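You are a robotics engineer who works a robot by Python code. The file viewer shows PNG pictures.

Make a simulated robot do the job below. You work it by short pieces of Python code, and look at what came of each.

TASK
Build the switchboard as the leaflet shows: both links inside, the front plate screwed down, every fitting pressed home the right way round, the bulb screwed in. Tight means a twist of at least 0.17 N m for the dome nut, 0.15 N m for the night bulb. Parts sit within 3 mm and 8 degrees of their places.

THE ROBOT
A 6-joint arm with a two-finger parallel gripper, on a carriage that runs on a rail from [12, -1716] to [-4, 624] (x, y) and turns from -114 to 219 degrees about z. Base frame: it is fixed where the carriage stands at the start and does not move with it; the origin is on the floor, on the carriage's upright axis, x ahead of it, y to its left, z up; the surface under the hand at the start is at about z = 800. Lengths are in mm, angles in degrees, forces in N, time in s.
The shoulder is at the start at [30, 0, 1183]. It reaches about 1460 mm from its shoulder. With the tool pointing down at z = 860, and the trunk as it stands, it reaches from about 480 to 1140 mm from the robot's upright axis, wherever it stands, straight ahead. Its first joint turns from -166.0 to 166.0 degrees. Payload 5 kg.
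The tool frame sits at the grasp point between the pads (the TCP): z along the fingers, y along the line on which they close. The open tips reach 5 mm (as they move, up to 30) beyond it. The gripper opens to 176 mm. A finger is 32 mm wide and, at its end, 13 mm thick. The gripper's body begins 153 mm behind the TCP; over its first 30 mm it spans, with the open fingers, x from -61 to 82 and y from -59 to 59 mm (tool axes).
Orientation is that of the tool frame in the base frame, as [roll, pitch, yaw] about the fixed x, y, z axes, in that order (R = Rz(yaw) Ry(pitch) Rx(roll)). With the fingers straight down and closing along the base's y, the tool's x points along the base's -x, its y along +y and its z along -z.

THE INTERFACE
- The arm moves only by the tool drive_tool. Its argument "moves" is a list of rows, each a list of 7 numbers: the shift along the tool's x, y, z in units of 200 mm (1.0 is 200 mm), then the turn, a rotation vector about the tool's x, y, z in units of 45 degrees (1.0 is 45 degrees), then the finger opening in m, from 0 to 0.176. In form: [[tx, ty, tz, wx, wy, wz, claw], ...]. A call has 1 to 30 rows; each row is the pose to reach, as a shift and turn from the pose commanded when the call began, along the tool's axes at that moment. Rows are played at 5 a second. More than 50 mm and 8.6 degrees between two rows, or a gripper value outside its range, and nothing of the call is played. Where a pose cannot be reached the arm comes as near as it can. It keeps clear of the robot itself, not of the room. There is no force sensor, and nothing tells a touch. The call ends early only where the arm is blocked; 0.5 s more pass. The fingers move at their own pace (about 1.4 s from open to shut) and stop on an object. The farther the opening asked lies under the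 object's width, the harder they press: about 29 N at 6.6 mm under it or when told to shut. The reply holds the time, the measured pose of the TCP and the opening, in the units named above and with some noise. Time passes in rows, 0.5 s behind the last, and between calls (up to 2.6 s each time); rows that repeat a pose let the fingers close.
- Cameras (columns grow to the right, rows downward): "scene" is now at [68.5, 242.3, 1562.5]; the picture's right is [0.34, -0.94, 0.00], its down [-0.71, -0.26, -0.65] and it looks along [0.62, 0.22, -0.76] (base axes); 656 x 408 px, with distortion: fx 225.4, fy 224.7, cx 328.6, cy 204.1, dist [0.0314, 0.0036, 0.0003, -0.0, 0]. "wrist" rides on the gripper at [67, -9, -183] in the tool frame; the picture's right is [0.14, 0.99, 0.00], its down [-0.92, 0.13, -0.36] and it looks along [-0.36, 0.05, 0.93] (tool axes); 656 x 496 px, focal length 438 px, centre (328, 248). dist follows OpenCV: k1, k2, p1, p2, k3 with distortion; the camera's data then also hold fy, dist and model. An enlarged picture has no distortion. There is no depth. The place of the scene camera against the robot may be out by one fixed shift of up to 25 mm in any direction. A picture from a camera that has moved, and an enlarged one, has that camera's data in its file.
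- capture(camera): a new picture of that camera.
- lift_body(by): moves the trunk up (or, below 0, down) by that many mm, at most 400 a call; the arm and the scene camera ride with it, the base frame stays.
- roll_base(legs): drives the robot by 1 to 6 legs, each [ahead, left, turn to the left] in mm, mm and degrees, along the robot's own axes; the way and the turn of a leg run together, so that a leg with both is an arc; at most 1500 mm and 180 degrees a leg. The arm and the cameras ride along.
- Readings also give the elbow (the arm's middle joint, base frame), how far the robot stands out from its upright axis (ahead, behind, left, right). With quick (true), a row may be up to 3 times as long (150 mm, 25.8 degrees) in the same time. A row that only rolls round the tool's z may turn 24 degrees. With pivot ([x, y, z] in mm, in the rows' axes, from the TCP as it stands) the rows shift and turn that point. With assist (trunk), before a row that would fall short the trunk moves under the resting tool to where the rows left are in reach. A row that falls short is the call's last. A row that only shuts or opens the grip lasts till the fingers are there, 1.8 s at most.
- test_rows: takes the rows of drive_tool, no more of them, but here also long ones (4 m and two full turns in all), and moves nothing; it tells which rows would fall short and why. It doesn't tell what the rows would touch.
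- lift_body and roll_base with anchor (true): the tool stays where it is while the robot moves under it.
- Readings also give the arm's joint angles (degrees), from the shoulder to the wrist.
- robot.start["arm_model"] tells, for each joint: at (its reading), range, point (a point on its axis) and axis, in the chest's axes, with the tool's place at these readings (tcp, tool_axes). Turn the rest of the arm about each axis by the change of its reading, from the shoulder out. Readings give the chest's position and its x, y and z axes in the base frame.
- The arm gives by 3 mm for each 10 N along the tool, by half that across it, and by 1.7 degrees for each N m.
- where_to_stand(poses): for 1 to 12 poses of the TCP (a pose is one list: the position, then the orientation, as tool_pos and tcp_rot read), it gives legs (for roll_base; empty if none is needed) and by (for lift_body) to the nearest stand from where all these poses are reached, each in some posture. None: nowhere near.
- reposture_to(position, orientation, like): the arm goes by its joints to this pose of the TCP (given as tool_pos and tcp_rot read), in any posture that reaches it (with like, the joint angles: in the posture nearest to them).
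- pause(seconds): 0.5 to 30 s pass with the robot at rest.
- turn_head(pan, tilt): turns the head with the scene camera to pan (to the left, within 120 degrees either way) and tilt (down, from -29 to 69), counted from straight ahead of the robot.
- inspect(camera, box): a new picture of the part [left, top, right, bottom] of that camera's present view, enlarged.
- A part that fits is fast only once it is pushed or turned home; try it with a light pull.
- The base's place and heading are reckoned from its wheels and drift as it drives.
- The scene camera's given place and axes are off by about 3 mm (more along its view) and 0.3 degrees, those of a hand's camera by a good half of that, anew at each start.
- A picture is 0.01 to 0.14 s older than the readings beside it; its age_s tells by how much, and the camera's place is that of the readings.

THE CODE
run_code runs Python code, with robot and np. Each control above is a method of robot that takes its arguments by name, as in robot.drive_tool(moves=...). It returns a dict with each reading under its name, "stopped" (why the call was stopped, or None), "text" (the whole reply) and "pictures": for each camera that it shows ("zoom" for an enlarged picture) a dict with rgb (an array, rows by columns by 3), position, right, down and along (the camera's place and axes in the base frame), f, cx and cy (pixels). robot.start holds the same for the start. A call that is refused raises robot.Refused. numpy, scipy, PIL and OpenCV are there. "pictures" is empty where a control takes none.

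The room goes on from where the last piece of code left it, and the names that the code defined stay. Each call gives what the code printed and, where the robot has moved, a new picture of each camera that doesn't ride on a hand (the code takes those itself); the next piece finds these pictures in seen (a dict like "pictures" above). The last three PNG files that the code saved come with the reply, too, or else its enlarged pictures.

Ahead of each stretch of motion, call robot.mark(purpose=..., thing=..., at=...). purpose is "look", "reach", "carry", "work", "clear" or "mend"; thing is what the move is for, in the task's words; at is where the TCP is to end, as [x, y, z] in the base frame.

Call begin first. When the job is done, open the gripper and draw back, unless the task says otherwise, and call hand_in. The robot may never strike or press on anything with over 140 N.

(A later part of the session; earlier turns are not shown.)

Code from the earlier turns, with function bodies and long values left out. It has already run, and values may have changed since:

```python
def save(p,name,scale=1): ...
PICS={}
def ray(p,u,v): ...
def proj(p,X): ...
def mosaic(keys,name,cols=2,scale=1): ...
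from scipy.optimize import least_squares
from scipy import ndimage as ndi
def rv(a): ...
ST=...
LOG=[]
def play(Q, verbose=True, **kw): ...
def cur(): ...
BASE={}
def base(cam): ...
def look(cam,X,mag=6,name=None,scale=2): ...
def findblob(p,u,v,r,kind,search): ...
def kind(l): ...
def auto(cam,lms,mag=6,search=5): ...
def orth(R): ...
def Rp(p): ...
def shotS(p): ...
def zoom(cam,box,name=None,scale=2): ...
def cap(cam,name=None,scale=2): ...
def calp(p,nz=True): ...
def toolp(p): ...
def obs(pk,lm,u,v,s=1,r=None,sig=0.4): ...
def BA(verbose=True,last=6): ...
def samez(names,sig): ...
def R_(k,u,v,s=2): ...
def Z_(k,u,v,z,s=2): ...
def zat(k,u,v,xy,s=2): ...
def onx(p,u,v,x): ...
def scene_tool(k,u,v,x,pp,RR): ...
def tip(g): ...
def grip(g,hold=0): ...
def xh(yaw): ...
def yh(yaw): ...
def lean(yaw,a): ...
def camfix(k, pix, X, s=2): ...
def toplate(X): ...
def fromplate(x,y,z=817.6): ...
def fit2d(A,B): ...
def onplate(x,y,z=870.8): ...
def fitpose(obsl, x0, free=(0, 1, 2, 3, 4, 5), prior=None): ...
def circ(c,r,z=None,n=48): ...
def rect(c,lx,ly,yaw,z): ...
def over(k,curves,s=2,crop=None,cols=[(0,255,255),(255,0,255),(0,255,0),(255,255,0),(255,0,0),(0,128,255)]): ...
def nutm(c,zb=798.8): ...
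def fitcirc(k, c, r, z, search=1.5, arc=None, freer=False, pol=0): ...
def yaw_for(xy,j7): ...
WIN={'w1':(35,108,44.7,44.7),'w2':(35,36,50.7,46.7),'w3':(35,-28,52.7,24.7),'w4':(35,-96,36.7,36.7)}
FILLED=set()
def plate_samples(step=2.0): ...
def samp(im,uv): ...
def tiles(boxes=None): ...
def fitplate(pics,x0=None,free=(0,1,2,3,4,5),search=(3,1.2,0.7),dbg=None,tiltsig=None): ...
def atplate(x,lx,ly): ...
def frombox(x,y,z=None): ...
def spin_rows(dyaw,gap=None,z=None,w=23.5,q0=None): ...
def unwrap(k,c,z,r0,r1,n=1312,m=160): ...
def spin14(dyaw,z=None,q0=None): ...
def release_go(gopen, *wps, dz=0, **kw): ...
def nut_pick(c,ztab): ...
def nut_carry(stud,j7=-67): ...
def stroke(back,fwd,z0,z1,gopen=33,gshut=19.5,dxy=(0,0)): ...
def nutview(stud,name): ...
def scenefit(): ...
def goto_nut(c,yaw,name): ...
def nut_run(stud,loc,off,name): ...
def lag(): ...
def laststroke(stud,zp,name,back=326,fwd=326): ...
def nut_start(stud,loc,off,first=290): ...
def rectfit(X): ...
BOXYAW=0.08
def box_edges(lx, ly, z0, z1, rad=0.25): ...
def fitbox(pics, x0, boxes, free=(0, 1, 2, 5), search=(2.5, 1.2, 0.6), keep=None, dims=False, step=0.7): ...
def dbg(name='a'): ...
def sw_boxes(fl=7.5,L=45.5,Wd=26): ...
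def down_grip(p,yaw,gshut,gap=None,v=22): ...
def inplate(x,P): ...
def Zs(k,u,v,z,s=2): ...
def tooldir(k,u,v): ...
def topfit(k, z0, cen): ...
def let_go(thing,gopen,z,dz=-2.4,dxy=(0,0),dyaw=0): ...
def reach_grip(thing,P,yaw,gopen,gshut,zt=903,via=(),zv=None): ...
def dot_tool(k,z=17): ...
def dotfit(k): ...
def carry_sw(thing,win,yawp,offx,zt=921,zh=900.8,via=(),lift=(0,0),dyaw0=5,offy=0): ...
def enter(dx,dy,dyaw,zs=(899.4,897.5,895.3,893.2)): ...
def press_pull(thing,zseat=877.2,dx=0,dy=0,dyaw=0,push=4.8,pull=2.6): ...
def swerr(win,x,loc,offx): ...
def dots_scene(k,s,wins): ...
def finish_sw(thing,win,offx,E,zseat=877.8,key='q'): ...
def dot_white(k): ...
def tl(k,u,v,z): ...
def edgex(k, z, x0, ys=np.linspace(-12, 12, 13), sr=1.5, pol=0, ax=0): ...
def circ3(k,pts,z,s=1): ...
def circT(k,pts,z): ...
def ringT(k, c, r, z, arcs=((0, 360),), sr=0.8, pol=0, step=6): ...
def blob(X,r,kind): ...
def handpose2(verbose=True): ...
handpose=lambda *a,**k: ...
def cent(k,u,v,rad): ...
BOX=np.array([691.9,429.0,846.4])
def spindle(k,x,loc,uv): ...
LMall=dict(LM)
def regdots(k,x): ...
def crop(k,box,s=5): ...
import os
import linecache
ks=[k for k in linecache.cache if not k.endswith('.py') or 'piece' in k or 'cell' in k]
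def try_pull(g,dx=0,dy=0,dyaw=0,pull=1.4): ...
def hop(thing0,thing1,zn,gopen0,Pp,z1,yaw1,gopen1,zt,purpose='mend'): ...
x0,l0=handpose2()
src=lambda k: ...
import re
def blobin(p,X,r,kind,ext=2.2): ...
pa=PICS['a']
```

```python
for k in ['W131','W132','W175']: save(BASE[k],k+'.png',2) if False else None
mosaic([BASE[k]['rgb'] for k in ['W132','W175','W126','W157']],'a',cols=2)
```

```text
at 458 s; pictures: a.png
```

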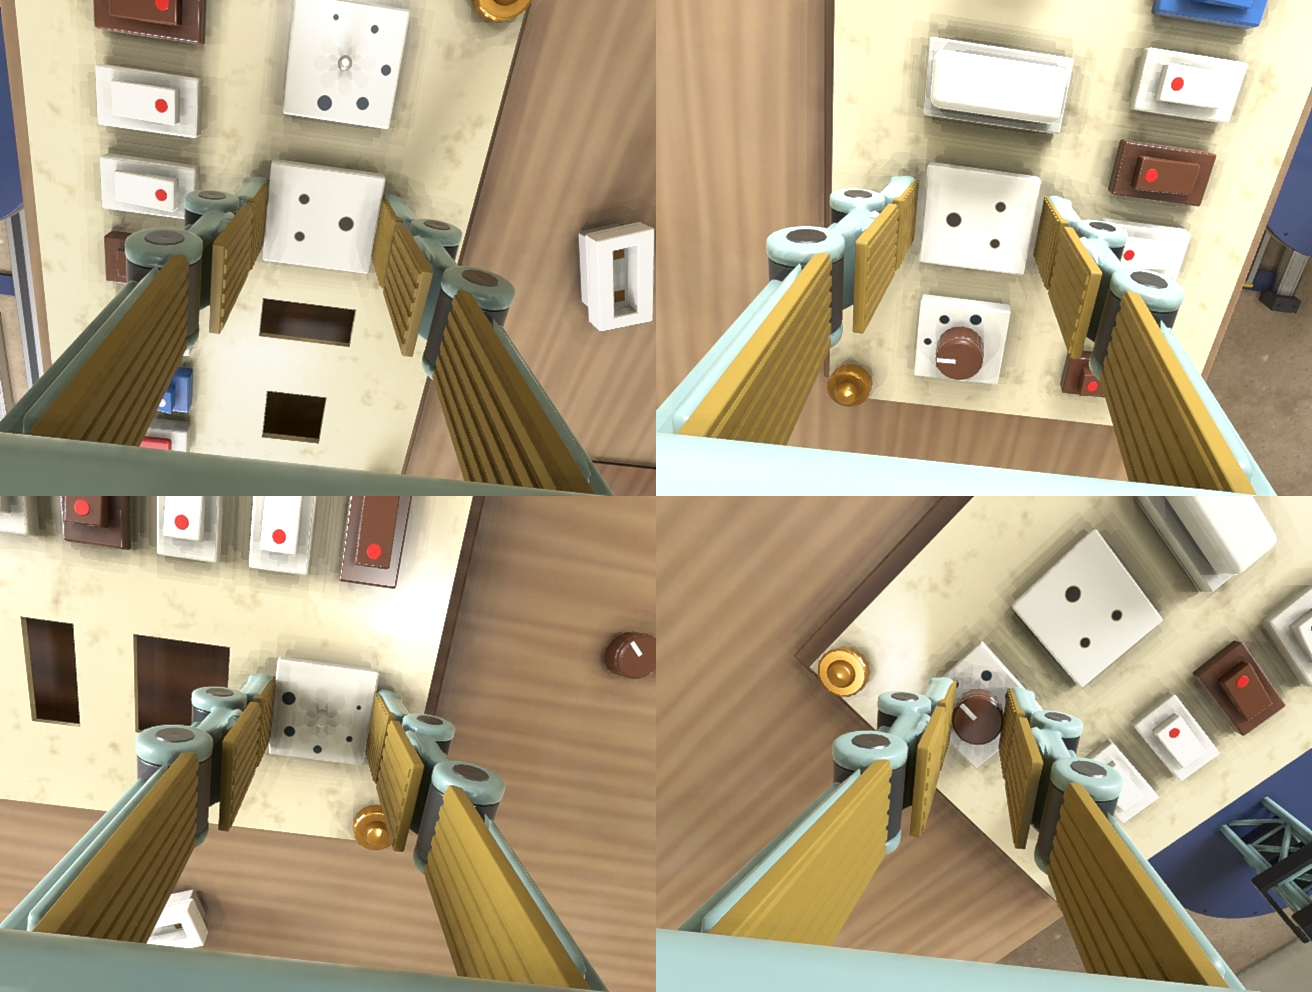

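```python
FILLED0=set(FILLED); print(FILLED0,WIN)
def cen(p,x,L,r,kind,ext=2.0):
    q=calp(p,False); R=rv([0,0,x[5]]); X=x[:3]+R@np.array(L,float); uv=proj(q,X)[0]; H,W=p['rgb'].shape[:2]
    if not(8<uv[0]<W-8 and 8<uv[1]<H-8): return None
    im=np.asarray(p['rgb']).astype(np.float32); res=0.1; n=int((r+ext)/res); g=np.arange(-n,n+1)*res; GX,GY=np.meshgrid(g,g)
    for it in range(2):
        T=samp(im,proj(q,np.c_[GX.ravel()+X[0],GY.ravel()+X[1],np.full(GX.size,X[2])]).reshape(2*n+1,2*n+1,2))
        v={'w':T[...,0],'r':-T[...,1]+0.0*T[...,0],'rb':T[...,0]-T[...,1],'k':-T[...,2]}[kind]
        rho=np.hypot(GX,GY); c0=np.median(v[rho<r*0.5]); ring=v[(rho>r+1.1)&(rho<r+ext)]; bg=np.median(ring)
        if c0-bg<35 or np.percentile(np.abs(ring-bg),92)>0.3*(c0-bg): 
            if it or c0-bg<35: return None
        w=np.clip(((v-bg)/(c0-bg)-0.2)/0.6,0,1)*(rho<r+ext-0.3)
        X=X+[(GX*w).sum()/w.sum(),(GY*w).sum()/w.sum(),0]
    rr=np.sqrt(w.sum()/np.pi)*res
    if abs(rr-r)>0.45: return None
    return inplate(x,X)[:2]
def survey(k):
    global FILLED
    n=int(k[1:])-2; opn=set()
    for w,i in (('w1',116),('w2',127),('w3',134),('w4',141)):
        if n<i: opn.add(w)
    FILLED=FILLED0-opn
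    l=LOG[n]; z0=BOX[2]-(l['e'][2]-1 if abs(l['e'][2]-0.5)>1.2 else 0)
    x,m,e=fitplate([BASE[k]],x0=[BOX[0],BOX[1],z0,0,0,BOXYAW],free=(0,1,2,5),search=(4,2,1,0.7))
    FILLED=set(FILLED0); out={}
    for s,(L,kind,r) in LMall.items():
        c=cen(BASE[k],x,L,r,'w' if kind=='w' else 'rb')
        if c is not None: out[s]=c-L[:2]
    for s,L,r in (('soE',(47,36,8),3.9),('soa',(25,26.3,8),2.75),('sob',(25,45.7,8),2.75)):
        c=cen(BASE[k],x,L,r,'k')
        if c is not None: out[s]=c-L[:2]
    for s,a,r in (('rg5',-120,3.2),('rg4',-60,2.7),('rg3',0,2.2),('rg2',60,1.7),('rg1',120,1.2)):
        L=(35+19*np.cos(np.radians(a)),108+19*np.sin(np.radians(a)),8); c=cen(BASE[k],x,L,r,'k')
        if c is not None: out[s]=c-L[:2]
    print(k,m,e,'TCP',np.round(inplate(x,l['cmd'][:3]),2),' '.join('%s(%.2f,%.2f)'%(s,*v) for s,v in out.items())); return x,out
for k in ['W119','W120','W121','W122','W124','W125','W126','W129','W130','W131','W132','W136','W137','W138','W139','W143','W146','W150','W153','W156','W157','W158','W163','W165','W169','W175','W176']:
    try: survey(k)
    except Exception as ex: print(k,'fail',ex); FILLED=set(FILLED0)
```

```text
{'s1', 's6', 'w2', 's7', 's2', 's3', 's4', 'w4', 'slot', 'w3', 's5', 'w1'} {'w1': (35, 108, 44.7, 44.7), 'w2': (35, 36, 50.7, 46.7), 'w3': (35, -28, 52.7, 24.7), 'w4': (35, -96, 36.7, 36.7), 's1': (-50, 120, 40.6, 21.7), 's2': (-50, 80, 40.6, 21.7), 's3': (-50, 40, 40.6, 21.7), 's4': (-50, 0, 40.6, 21.7), 's5': (-50, -40, 40.6, 21.7), 's6': (-50, -80, 40.6, 21.7), 's7': (-50, -120, 40.6, 21.7), 'slot': (34.9, -28.15, 1, 1)}
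W119 133 0.04 TCP [ 36.43 107.79  45.76] s4(-0.08,0.21) s3(-0.25,0.32) s2(-0.17,0.19) s1(-0.27,0.01)
W120 128 0.03 TCP [ 36.72 107.87  31.07] s4(-0.03,0.13) s3(-0.21,0.25) s2(-0.14,0.16) s1(-0.23,0.03)
W121 128 0.056 TCP [ 36.03 107.64  32.47] s4(-0.09,0.33) s3(-0.27,0.41) s2(-0.19,0.28) s1(-0.22,0.05)
W122 134 0.027 TCP [ 36.01 108.22  31.03] s4(-0.02,0.12) s3(-0.21,0.24) s2(-0.16,0.15) s1(-0.24,0.04)
W124 132 0.038 TCP [ 36.35 107.98  32.93] s3(-0.25,0.34) s2(-0.19,0.19) s1(-0.23,0.03)
W125 134 0.033 TCP [ 36.38 108.    32.94] s4(-0.05,0.21) s3(-0.24,0.32) s2(-0.17,0.20) s1(-0.20,0.05)
W126 134 0.03 TCP [ 36.37 107.99  32.95] s4(-0.04,0.20) s3(-0.24,0.32) s2(-0.16,0.20) s1(-0.21,0.05)
W129 154 0.036 TCP [34.6  35.09 55.89] s3(-0.32,0.24) s2(-0.33,0.18) rg5(3.02,-0.71) rg4(0.98,1.46) rg3(-0.71,0.17) rg2(1.01,-1.09)
W130 150 0.046 TCP [34.63 34.94 48.31] s3(-0.21,0.21) s2(-0.20,0.14) rg5(3.11,-0.80) rg4(1.05,1.37) rg3(-0.64,0.09) rg2(1.08,-1.17)
W131 158 0.053 TCP [35.02 35.3  32.46] s3(-0.06,0.22) s2(0.00,0.15) soE(0.13,-0.31) soa(0.02,-0.37) sob(-0.01,-0.32) rg4(1.22,1.37) rg3(-0.48,0.05)
W132 158 0.046 TCP [35.   35.3  32.49] s3(-0.08,0.22) s2(-0.02,0.15) soE(0.12,-0.31) soa(0.00,-0.37) sob(-0.03,-0.32) rg4(1.21,1.38) rg3(-0.49,0.06)
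W136 90 0.038 TCP [ 34.64 -28.1   52.77] s6(-0.20,-0.07) s5(-0.19,-0.03) s4(-0.03,-0.02) s3(-0.25,0.03) s2(-0.15,0.04) soa(0.25,0.39) sob(0.23,0.41) rg4(1.44,2.11) rg3(-0.30,0.84) rg2(1.42,-0.45)
W137 86 0.051 TCP [ 35.08 -28.32  44.88] s6(0.07,-0.73) s5(0.02,-0.81) s4(0.05,-0.84) s3(-0.23,-0.74) s2(-0.27,-0.71) soa(0.27,-0.25) sob(0.22,-0.17) rg4(1.41,1.71) rg3(-0.29,0.52) rg2(1.40,-0.71)
W138 83 0.052 TCP [ 34.69 -28.36  33.84] s6(-0.08,-0.48) s5(-0.12,-0.53) s4(-0.00,-0.53) s3(-0.25,-0.47) s2(-0.27,-0.43) soa(0.34,-0.04) sob(0.23,0.07) rg4(1.46,1.92) rg3(-0.24,0.70) rg2(1.44,-0.54)
W139 89 0.048 TCP [ 34.7  -28.37  33.87] s6(-0.07,-0.52) s5(-0.11,-0.57) s4(0.00,-0.56) s3(-0.26,-0.51) s2(-0.26,-0.47) soa(0.35,-0.05) sob(0.23,0.06) rg4(1.47,1.91) rg3(-0.23,0.70) rg2(1.45,-0.54)
W143 fail need at least one array to concatenate
W146 fail need at least one array to concatenate
W150 76 0.041 TCP [ 34.19 -27.57  54.34] s6(-0.38,0.38) s5(-0.29,0.50) s4(-0.09,0.60) s3(-0.23,0.61) s2(-0.10,0.55) soE(0.39,0.89) soa(0.30,0.85) sob(0.26,0.88) rg3(-0.23,1.11) rg2(1.51,-0.21)
W153 76 0.037 TCP [ 34.76 -27.53  49.18] s6(-0.24,0.41) s5(-0.12,0.63) s4(0.10,0.76) s3(-0.02,0.83) s2(0.11,0.82) soE(0.56,0.95) soa(0.49,0.94) sob(0.47,0.99) rg3(-0.04,1.14)
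W156 fail need at least one array to concatenate
W157 25 1.869 TCP [-50872.11  34018.29 135857.74] 
W158 12 10.541 TCP [ 59583.24  -3214.48 129034.61] 
W163 fail need at least one array to concatenate
W165 54 55.648 TCP [ 538135.   -736688.16 1985886.03] 
W169 54 19.652 TCP [  -7043.96 -695271.51 1511132.94] 
W175 102 0.03 TCP [34.98 35.09 34.24] s5(-0.33,-0.05) s4(-0.05,-0.02) s3(-0.15,0.03) s1(-0.23,-0.10) soE(-0.06,0.43) soa(-0.17,0.35) sob(-0.22,0.46) rg5(3.13,0.13) rg4(1.03,2.26) rg3(-0.69,0.97)
W176 103 0.027 TCP [34.89 35.86 35.53] s5(-0.23,-0.06) s4(0.07,0.01) s3(-0.09,0.04) soE(-0.01,0.86) soa(-0.34,0.66) sob(-0.40,0.96) rg5(3.18,0.16) rg4(1.09,2.28) rg3(-0.65,0.95)
at 458 s; pictures: none, as the robot has not moved
```

```python
c=cur(); LM={k:LMall[k] for k in ('s3','s4','s5')}
robot.mark(purpose='mend',thing='socket',at=[float(c[0]),float(c[1]),880.4])
def zrows(*zs): 
    c=cur(); return play([[c[0],c[1],z,c[3],c[4]] for z in zs])
def holes(x):
    p=look('wrist',frombox(35,36,855),4); return [None if (v:=cen(p,x,L,r,'k')) is None else np.round(v-L[:2],2) for L,r in (((47,36,9.3),3.9),((25,26.3,9.3),2.75),((25,45.7,9.3),2.75))]
zrows(885,889,889,886.5,883.3,880.5,877.6,875.0)
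x1,l1=handpose2(); print(holes(x1))
zs=846.05+l1[2]; print('seat cmd',zs)
zrows(zs-1.3,zs+2.3)
x2,l2=handpose2(); print('rise',l2[2]-l1[2],holes(x2))
```

```text
t 460.1 cmd [726.85 465.05 875.   270.1   51.  ] err [ 0.25 -0.25  5.  ] rot [0.1 0.  0.1] gap 54.7 j7 -84.8 
plate as seen [691.79 428.88 841.68   0.     0.    -0.02] 69 0.011 | TCP on plate [35.05 36.18 33.32] | marks ['s3', 's4', 's5'] [-0.06  0.13  0.13  0.08 -0.22 -0.05]
[array([0.03, 0.08]), array([0.05, 0.07]), array([0.01, 0.03])]
seat cmd 879.3718007074852
t 460.7 cmd [726.85 465.05 881.67 270.1   51.  ] err [ 0.25 -0.25 -1.67] rot [0.1 0.  0.1] gap 54.7 j7 -84.8 
plate as seen [691.86 429.02 848.16   0.     0.     0.02] 108 0.049 | TCP on plate [35.01 36.02 33.51] | marks ['s3', 's4', 's5'] [-0.17  0.08 -0.01  0.03 -0.38 -0.15]
rise 0.19074156139720344 [array([-0.  , -0.03]), array([-0.01, -0.02]), array([-0.04, -0.05])]
at 461 s; pictures: scene, 1698_zoom.png, 1699_zoom.png, 1700_zoom.png
```

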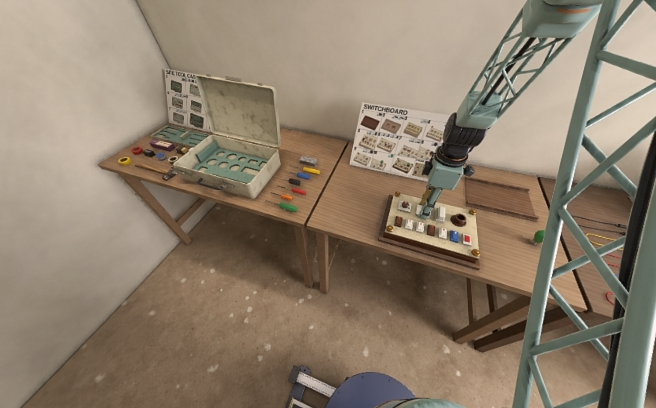

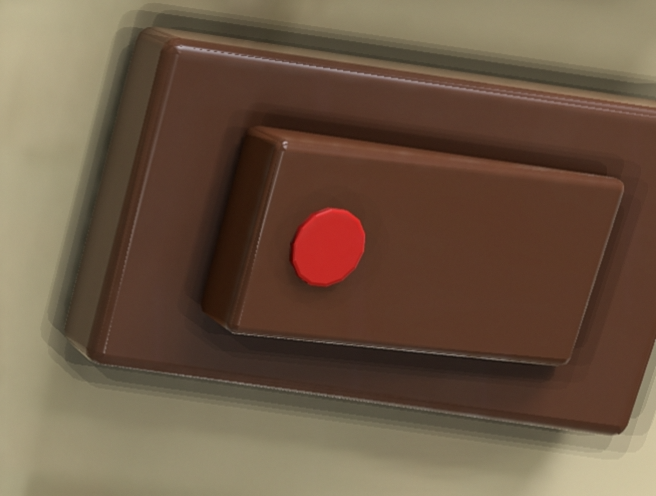

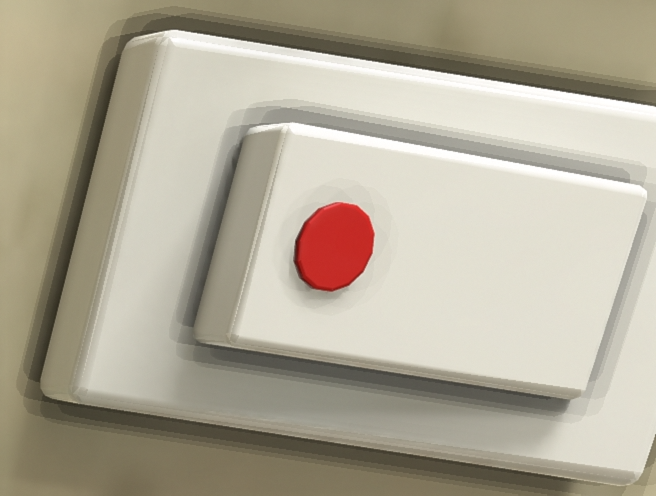

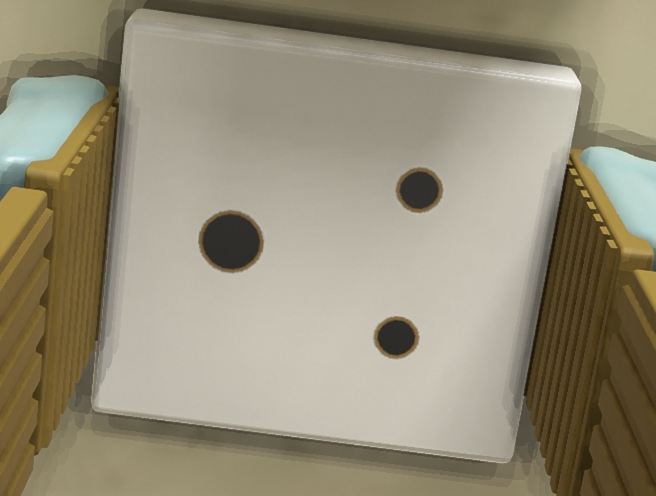

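```python
zrows(zs,zs+1.2,zs+1.2,zs+1.2)
x3,l3=handpose2(); print('rise',l3[2]-l1[2],holes(x3))
mosaic([look('scene',frombox(35,36,860),12)['rgb']],'a',cols=1)
```

```text
t 461.6 cmd [726.85 465.05 880.57 270.1   51.  ] err [ 0.25 -0.35 -0.57] rot [0.2 0.  0.1] gap 54.7 j7 -85.0 
plate as seen [691.86 429.02 847.07   0.     0.     0.02] 108 0.047 | TCP on plate [35.   36.01 33.5 ] | marks ['s3', 's4', 's5'] [-0.17  0.08 -0.01  0.02 -0.38 -0.14]
rise 0.1811967682276716 [array([-0.01, -0.02]), array([-0.01, -0.02]), array([-0.04, -0.05])]
at 462 s; pictures: scene, a.png
```

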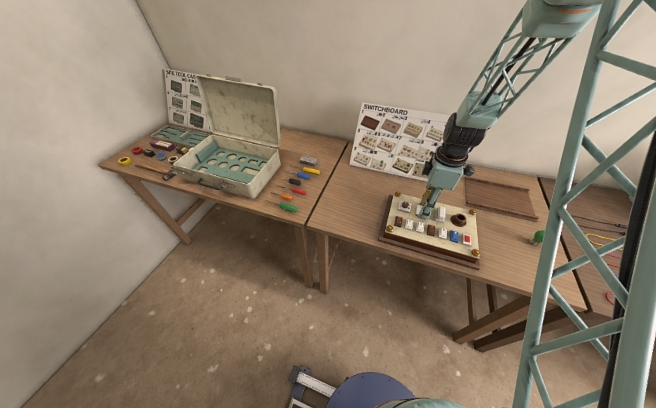

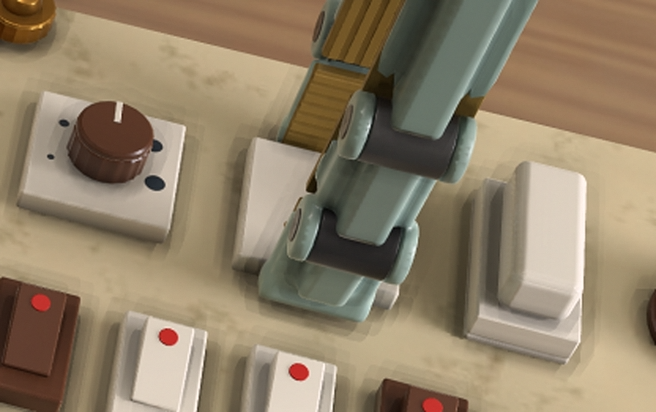

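```python
pn=zoom('wrist',[180,100,480,327])
F={'E':((47,36,9.3),3.9,'k'),'a':((25,26.3,9.3),2.75,'k'),'b':((25,45.7,9.3),2.75,'k'),'rg5':((28.6,90.9,9.3),3.2,'k'),'rg4':((45.5,92.9,9.3),2.7,'k'),'s3':((-41,39.9,16.2),2.95,'rb')}
def feats(p,x,F=F):
    o={}
    for k,(L,r,kind) in F.items():
        v=cen(p,x,L,r,kind,ext=1.7 if k=='s3' else 2.0)
        if v is not None: o[k]=np.round(v-L[:2],2)
    return o
print('before',feats(pa,x0)); print('now   ',feats(pn,x3))
F2=dict(F); F2.update({k:(tuple(v[0]),2.95,'rb') for k,v in LMall.items() if k in('s4','s5')})
print('before',feats(BASE['W175'],x0,F2)); print('now   ',feats(base('wrist'),x3,F2))
mosaic([pa['rgb'],pn['rgb']],'a',cols=2)
```

```text
before {'E': array([-0.09,  0.02]), 'a': array([-0.08, -0.01]), 'b': array([-0.13, -0.04]), 'rg4': array([0.02, 0.13]), 's3': array([-0.21, -0.03])}
now    {'E': array([-0.01, -0.03]), 'a': array([-0.02, -0.03]), 'b': array([-0.05, -0.05]), 'rg5': array([ 0.21, -0.08]), 'rg4': array([0.14, 0.08]), 's3': array([-0.22,  0.03])}
before {'E': array([-0.08,  0.  ]), 'a': array([-0.06, -0.03]), 'b': array([-0.12, -0.03]), 'rg5': array([0.11, 0.03]), 'rg4': array([0.01, 0.16]), 's3': array([-0.2 ,  0.01]), 's5': array([-0.36, -0.14]), 's4': array([-0.09, -0.07])}
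now    {'E': array([-0.  , -0.03]), 'a': array([ 0.  , -0.05]), 'b': array([-0.04, -0.06]), 'rg5': array([0.23, 0.04]), 'rg4': array([0.13, 0.11]), 's3': array([-0.16,  0.05]), 's5': array([-0.38, -0.14]), 's4': array([-0.09, -0.06])}
at 462 s; pictures: a.png
```

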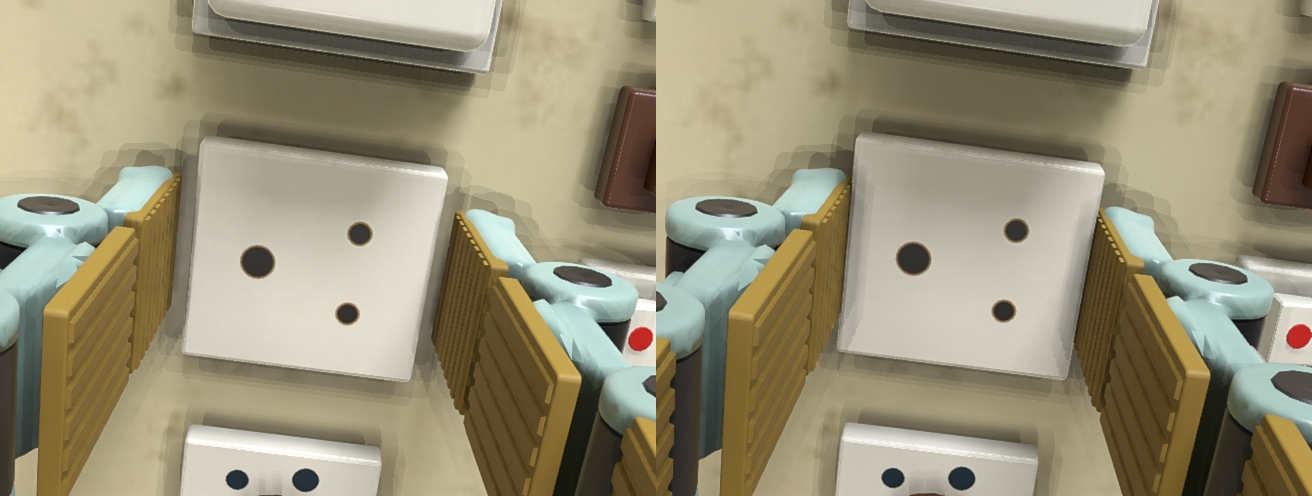

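```python
hop('socket','lamp holder',zs,63,(35,-96),889,270.1,46,915)
LM=dict(LMall); x0,l0=handpose2()
PICS['t3w']=zoom('wrist',[180,100,480,327],'a'); PICS['t3a']=look('scene',frombox(35,-96,860),12,'b')
```

```text
t 462.3 cmd [726.85 465.05 879.37 270.1   63.  ] err [ 0.35 -0.85  2.23] rot [ 0.2 -0.1  0.1] gap 62.9 j7 -85.1 
t 464.3 cmd [727.03 333.05 889.   270.1   46.  ] err [ 0.87 -0.25 -0.7 ] rot [ 0.  -0.1  0.1] gap 47.3 j7 -95.3 
Traceback (most recent call last):
  File "code186", line 2, in <module>
    LM=dict(LMall); x0,l0=handpose2()
                          ~~~~~~~~~^^
  File "code141", line 15, in handpose2
    x0=np.array([BOX[0],BOX[1],z0,0,0,BOXYAW]); xa,n,e=fitplate(T,x0=x0,free=(0,1,5),search=(4,2,1,0.7)); xb=xa.copy(); xb[2]+=1; xb,_,_=fitplate(T,x0=xb,free=(0,1,5),search=(1.5,0.7))
                                                       ~~~~~~~~^^^^^^^^^^^^^^^^^^^^^^^^^^^^^^^^^^^^^^^^^
  File "code47", line 35, in fitplate
    r=least_squares(f,x[free],loss='cauchy',f_scale=max(0.08,sr/8)); x[free]=r.x
  File "code47", line 34, in f
    return np.concatenate([((proj(q,world(y,L))-uv)*nn).sum(1)*dep/q['f'] for q,L,uv,nn,dep in M if len(L)])
           ~~~~~~~~~~~~~~^^^^^^^^^^^^^^^^^^^^^^^^^^^^^^^^^^^^^^^^^^^^^^^^^^^^^^^^^^^^^^^^^^^^^^^^^^^^^^^^^^^
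ValueError: need at least one array to concatenate
at 464 s; pictures: scene, 1725_zoom.png, 1726_zoom.png, 1727_zoom.png
```

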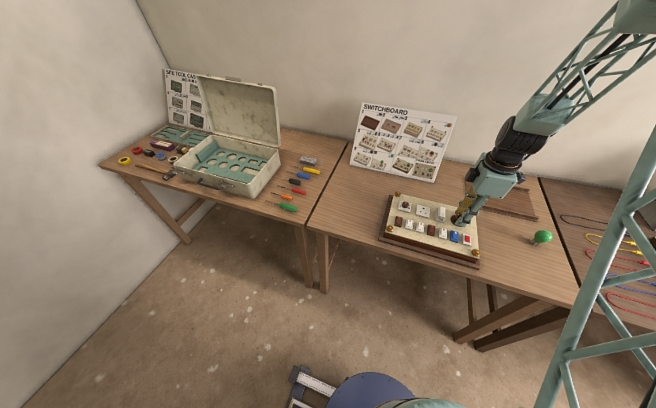

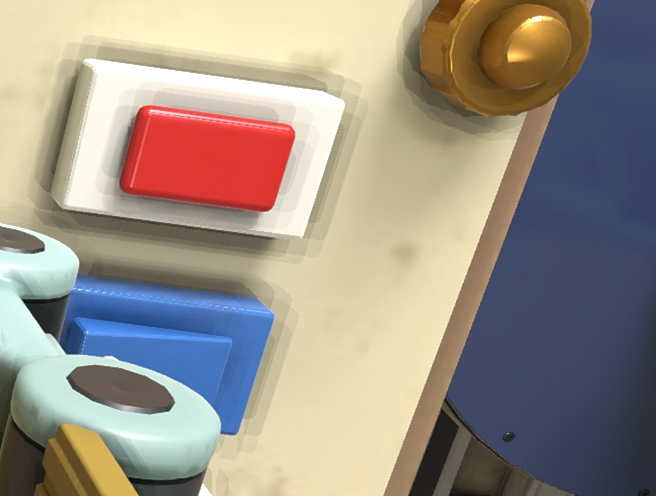

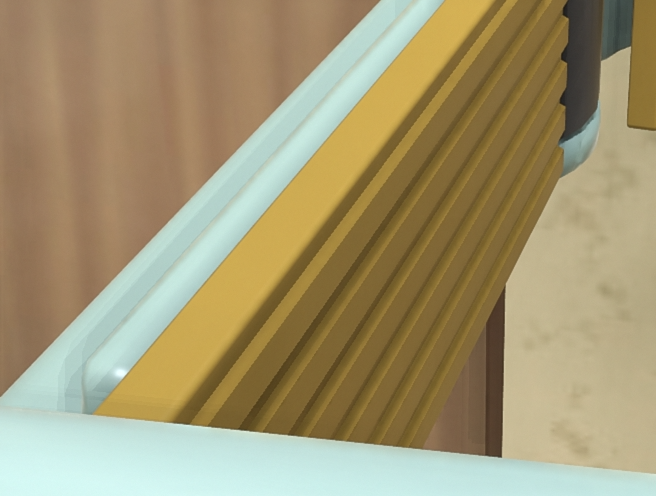

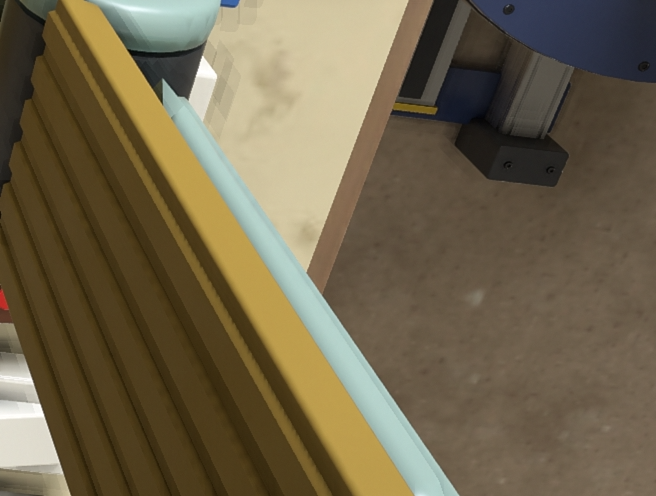

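```python
PICS['t3w']=zoom('wrist',[180,100,480,327]); PICS['t3a']=look('scene',frombox(35,-96,860),12)
mosaic([base('wrist')['rgb'],PICS['t3w']['rgb'],PICS['t3a']['rgb'],look('scene',frombox(0,0,850),5)['rgb']],'a',cols=2)
zoom('scene',[345,98,462,186],'b')
T=tiles()
for z0 in (845.5,846.4,847):
    try: print(fitplate(T,x0=[BOX[0],BOX[1],z0,0,0,BOXYAW],free=(0,1,5),search=(3,),dbg='c'))
    except Exception as ex: print(ex)
```

```text
(array([ 690.43, 2416.35,  845.5 ,    0.  ,    0.  ,   -0.7 ]), 71, 1.454)
(array([ 688.31, 2422.06,  846.4 ,    0.  ,    0.  ,   -1.45]), 70, 0.372)
(array([ 686.82, 3436.17,  847.  ,    0.  ,    0.  ,   -1.09]), 71, 0.154)
at 464 s; pictures: a.png, b.png, c.png
```

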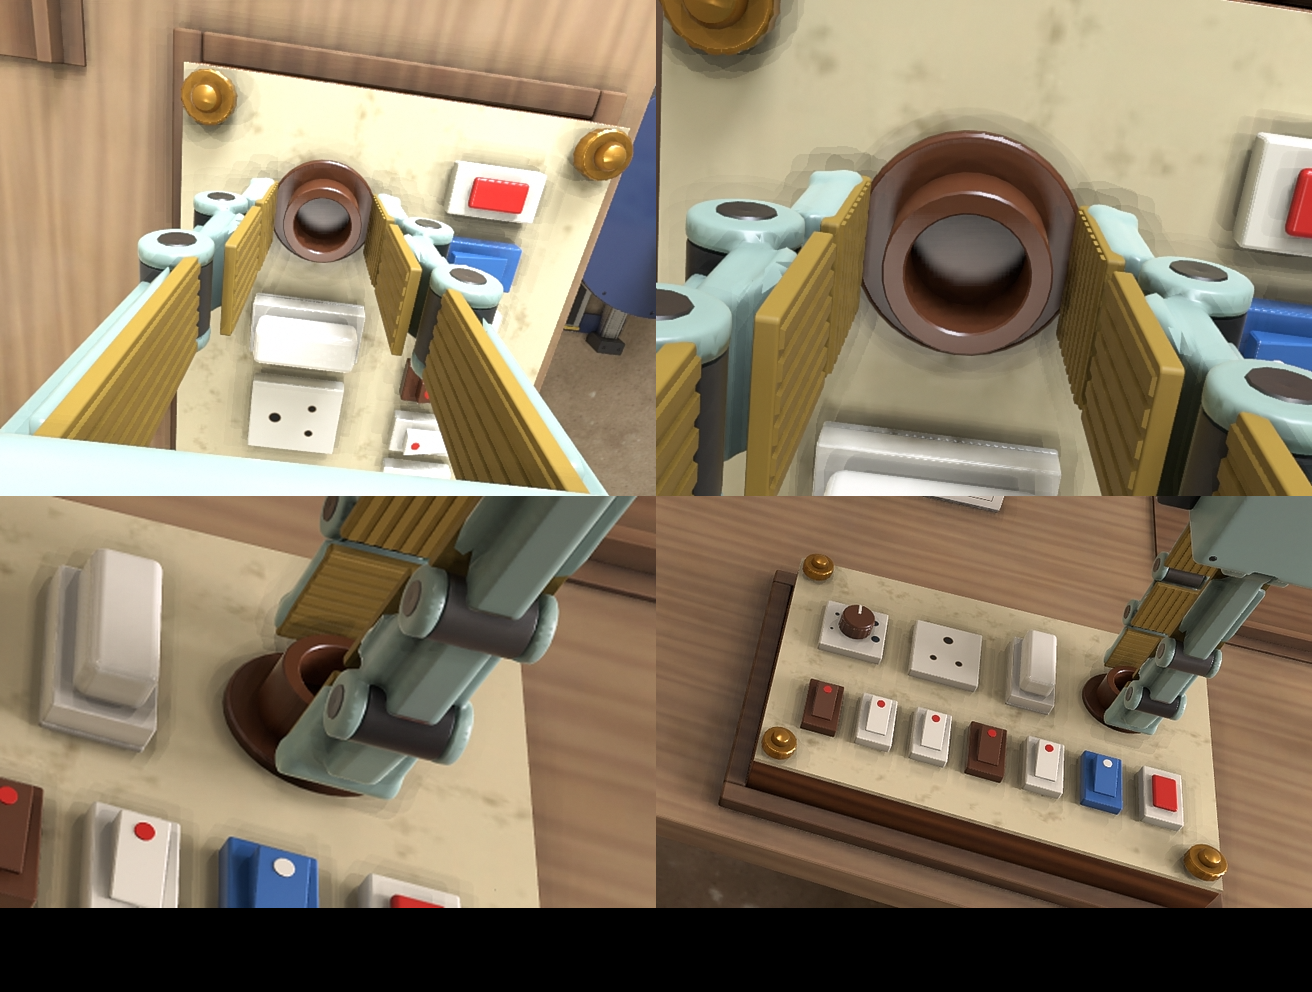

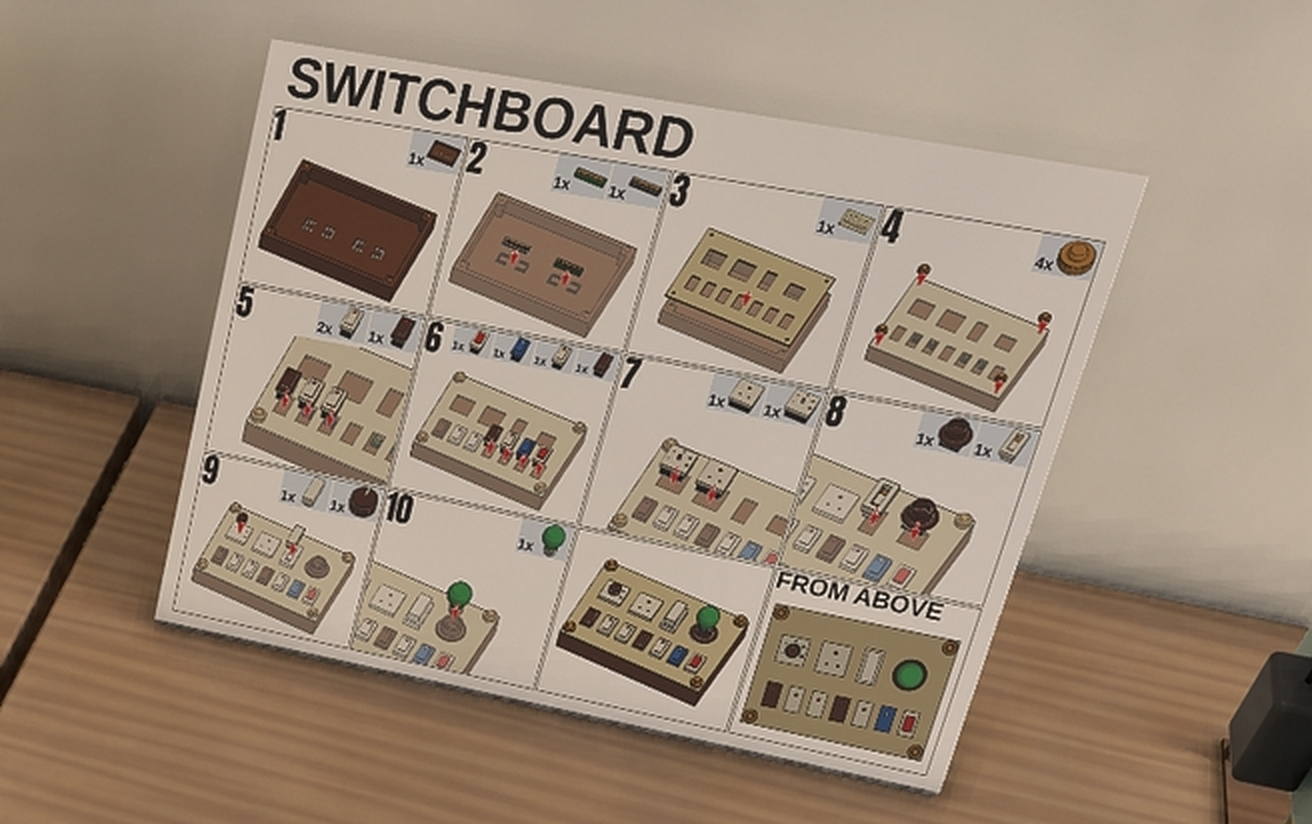

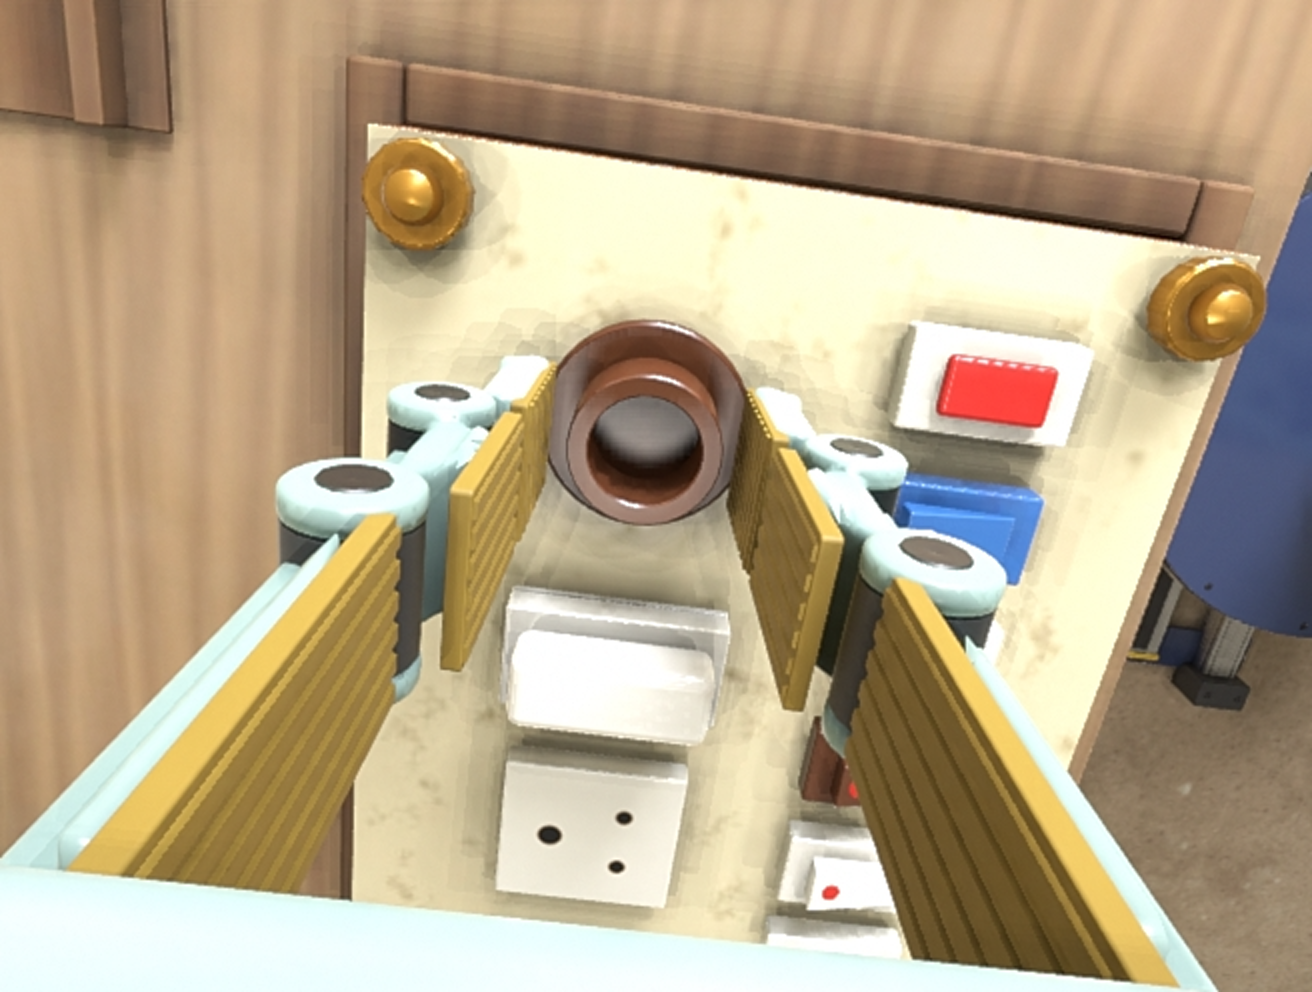

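```python
def handpose3(z0=None):
    T=tiles(); x=np.array([BOX[0],BOX[1],BOX[2] if z0 is None else z0,0,0,BOXYAW])
    x,n,e=fitplate(T,x0=x,free=(0,2,5),search=(3,1.5,0.7))
    p=look('wrist',frombox(35,36,855),5)
    for it in range(2):
        d=[v-L[:2] for L,r in (((47,36,9.3),3.9),((25,26.3,9.3),2.75),((25,45.7,9.3),2.75)) if (v:=cen(p,x,L,r,'k',ext=2.6)) is not None]
        if d: x[1]+=np.mean(d,0)[1]
    loc=inplate(x,ST['p']); print('plate',x,n,e,'TCP',loc,np.round(d,2).tolist()); return x,loc
x0,l0=handpose3()
```

```text
plate [691.78 429.68 847.34   0.     0.    -0.11] 70 0.036 TCP [ 35.44 -96.56  41.66] [[-0.03, 0.02], [-0.02, -0.02], [-0.08, -0.0]]
at 464 s; pictures: 1746_zoom.png, 1747_zoom.png, 1748_zoom.png
```

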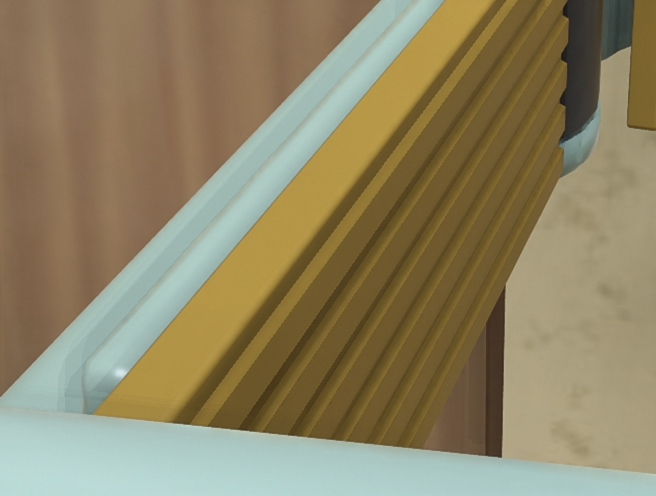

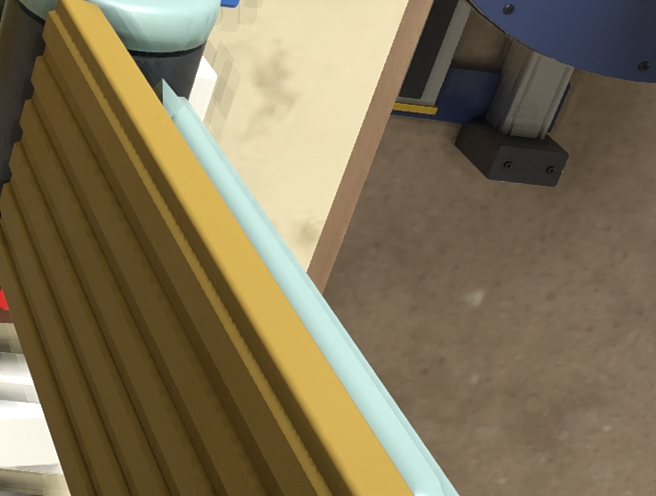

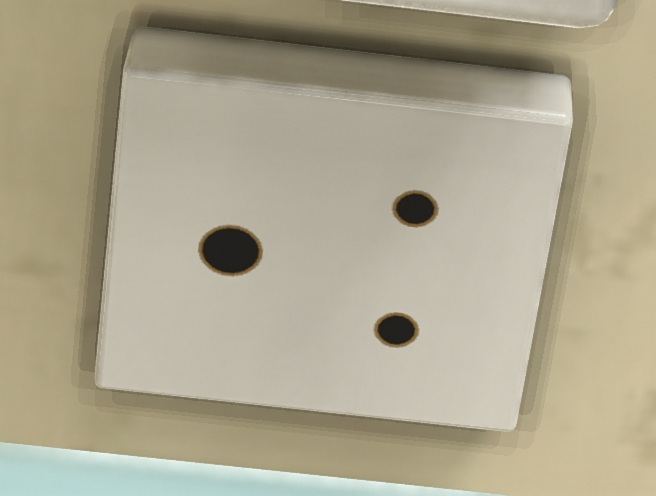

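```python
look('wrist',frombox(35,-96,868),5,'h0')
for r in (13.6,19): print(r,ringT('h0',(0,0),r,l0[2]-25,sr=1.3))
c=cur(); c[0]-=0.4; c[1]+=0.3; q=c.copy(); q[4]=34.8; q2=q.copy(); q2[2]+=0.5
play([c,q,q2,q2])
x1,l1=handpose3(); print('rise',l1[2]-l0[2])
look('wrist',frombox(35,-96,868),5,'h1'); PICS['t3b']=look('scene',frombox(35,-96,860),12)
for r in (13.6,19): print(r,ringT('h1',(0,0),r,l1[2]-25,sr=1.3))
mosaic(['h0','h1','t3a','t3b'],'a',cols=2); os.remove('h0.png'); os.remove('h1.png')
```

```text
13.6 (array([-0.12,  0.37]), np.float64(14.05), 0.079)
19 (array([0.04, 0.35]), np.float64(18.38), 0.043)
t 465.9 cmd [726.63 333.35 889.5  270.1   34.8 ] err [ 0.87 -0.75 -0.7 ] rot [-0.2 -0.3  0. ] gap 38.2 j7 -95.0 
plate [691.55 430.32 847.64   0.     0.    -0.13] 67 0.051 TCP [ 35.3  -96.89  41.86] [[0.11, -0.02], [0.12, -0.02], [0.06, 0.03]]
rise 0.20420322912070787
13.6 (array([ 0.05, -0.07]), np.float64(13.67), 0.218)
19 (array([-0.18, -0.06]), np.float64(18.36), 0.036)
at 466 s; pictures: scene, a.png
```

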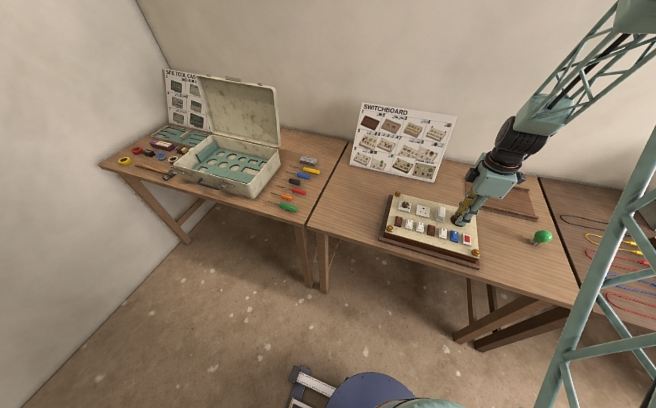

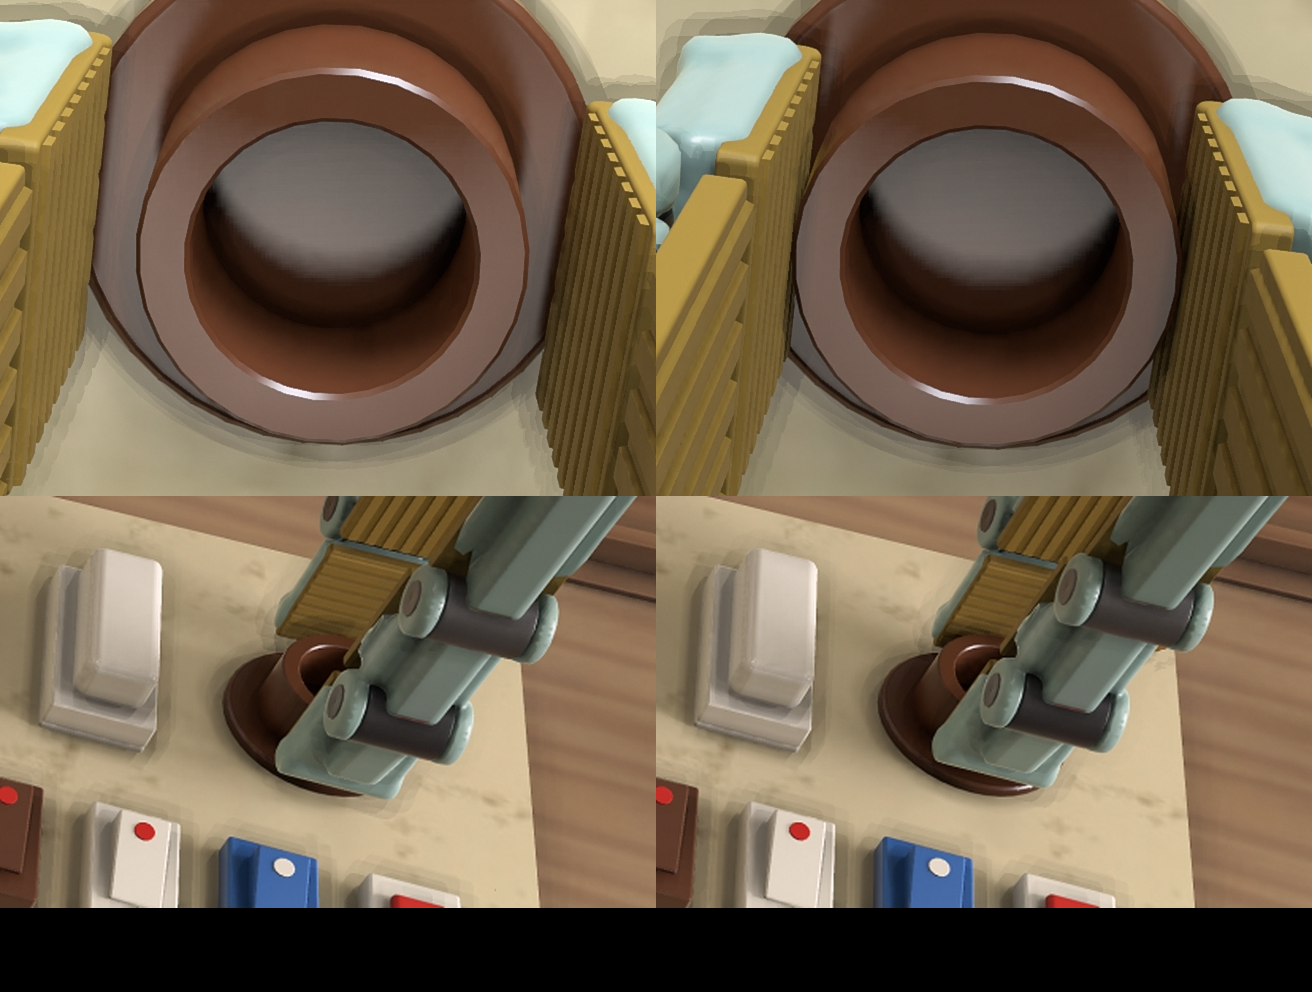

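```python
def shift(a,b,box,ch=None):
    A=np.asarray(PICS[a]['rgb'] if isinstance(a,str) else a).astype(np.float32).mean(2); B=np.asarray(PICS[b]['rgb'] if isinstance(b,str) else b).astype(np.float32).mean(2)
    A=ndi.gaussian_filter(A,1);B=ndi.gaussian_filter(B,1); l,t,r,bt=box; Y,X=np.mgrid[t:bt,l:r]
    def f(p): return (ndi.map_coordinates(B,[Y+p[1],X+p[0]],order=1)*p[2]+p[3]-A[t:bt,l:r]).ravel()
    s=least_squares(f,[0.01,0.01,1,0],loss='soft_l1',f_scale=4,diff_step=None); return np.round(s.x[:2],2)
for nm,bx in (('flange',(215,165,255,255)),('carrier',(30,50,150,260)),('s5',(80,300,190,400))): print(nm,shift('t3a','t3b',bx))
mosaic([crop(k,(205,120,345,310),5) for k in ['t3a','t3b']],'a',cols=2)
```

```text
flange [-0.78  0.06]
carrier [-0.48 -0.07]
s5 [-0.86 -0.08]
at 466 s; pictures: a.png
```

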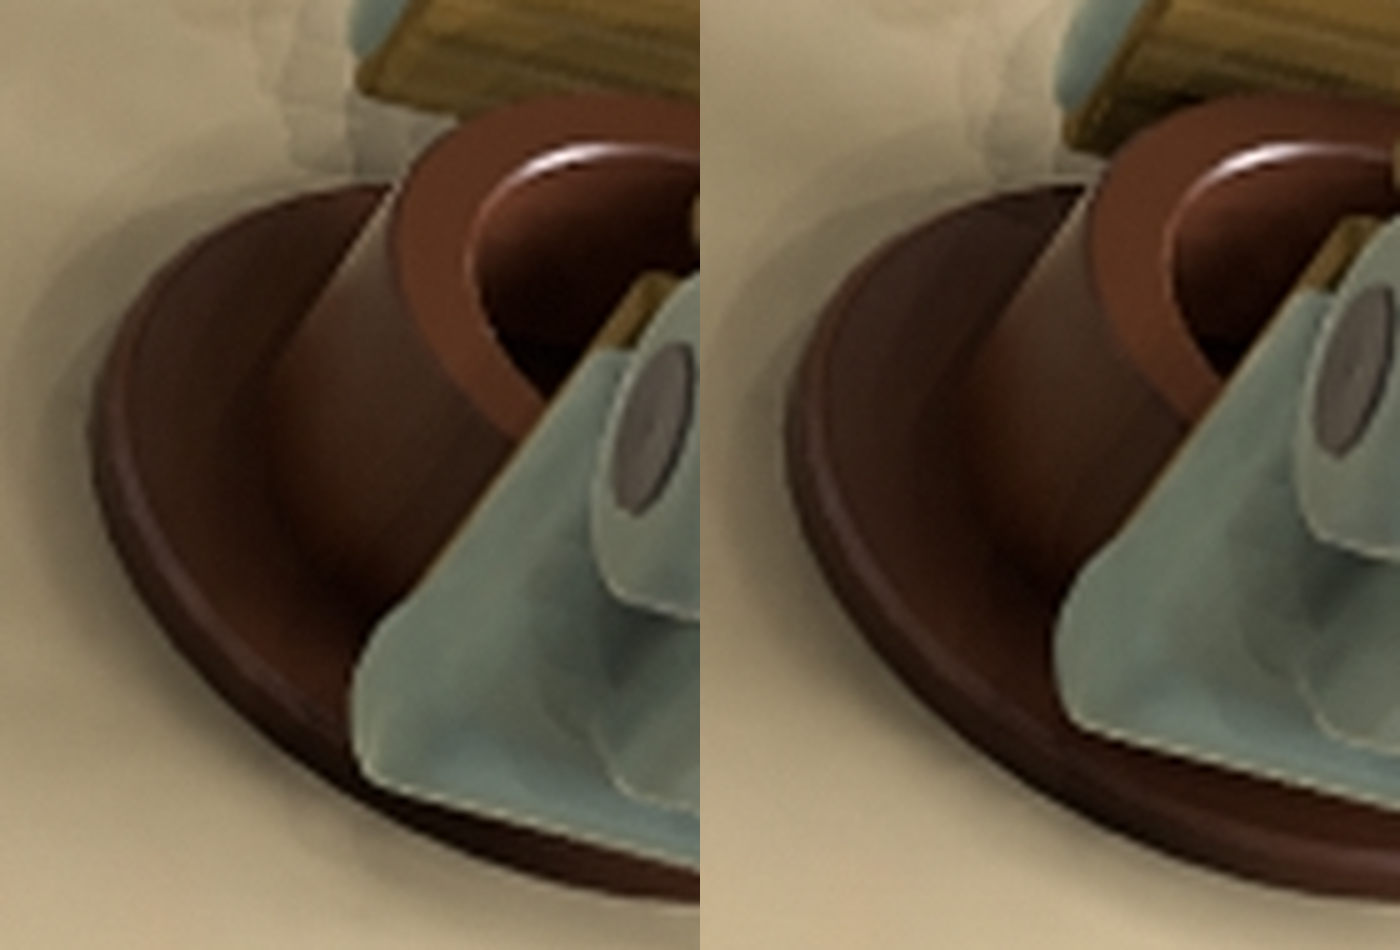

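```python
zrows(890.5,890.5)
x2,l2=handpose3(); print('rise',l2[2]-l1[2])
PICS['t3c']=look('scene',frombox(35,-96,860),12)
for nm,bx in (('flange',(215,165,255,255)),('carrier',(30,50,150,260)),('s5',(80,300,190,400)),('finger',(330,60,520,240))): print(nm,shift('t3b','t3c',bx))
look('scene',[752,62,840],12,'Sb2'); os.remove('Sb2.png')
mosaic(['Sb2','Wb1','W62b','Sbulb'],'a',cols=2)
```

```text
t 466.4 cmd [726.63 333.35 890.5  270.1   34.8 ] err [ 0.87 -0.75 -1.7 ] rot [-0.2 -0.2  0. ] gap 38.2 j7 -95.0 
plate [691.62 430.5  848.57   0.     0.    -0.14] 67 0.052 TCP [ 35.26 -97.07  41.93] [[0.05, -0.0], [0.04, -0.04], [-0.03, 0.04]]
rise 0.06131855353476112
flange [ 0.19 -0.14]
carrier [ 0.17 -0.12]
s5 [ 0.17 -0.03]
finger [ 0.15 -0.38]
at 466 s; pictures: scene, a.png
```

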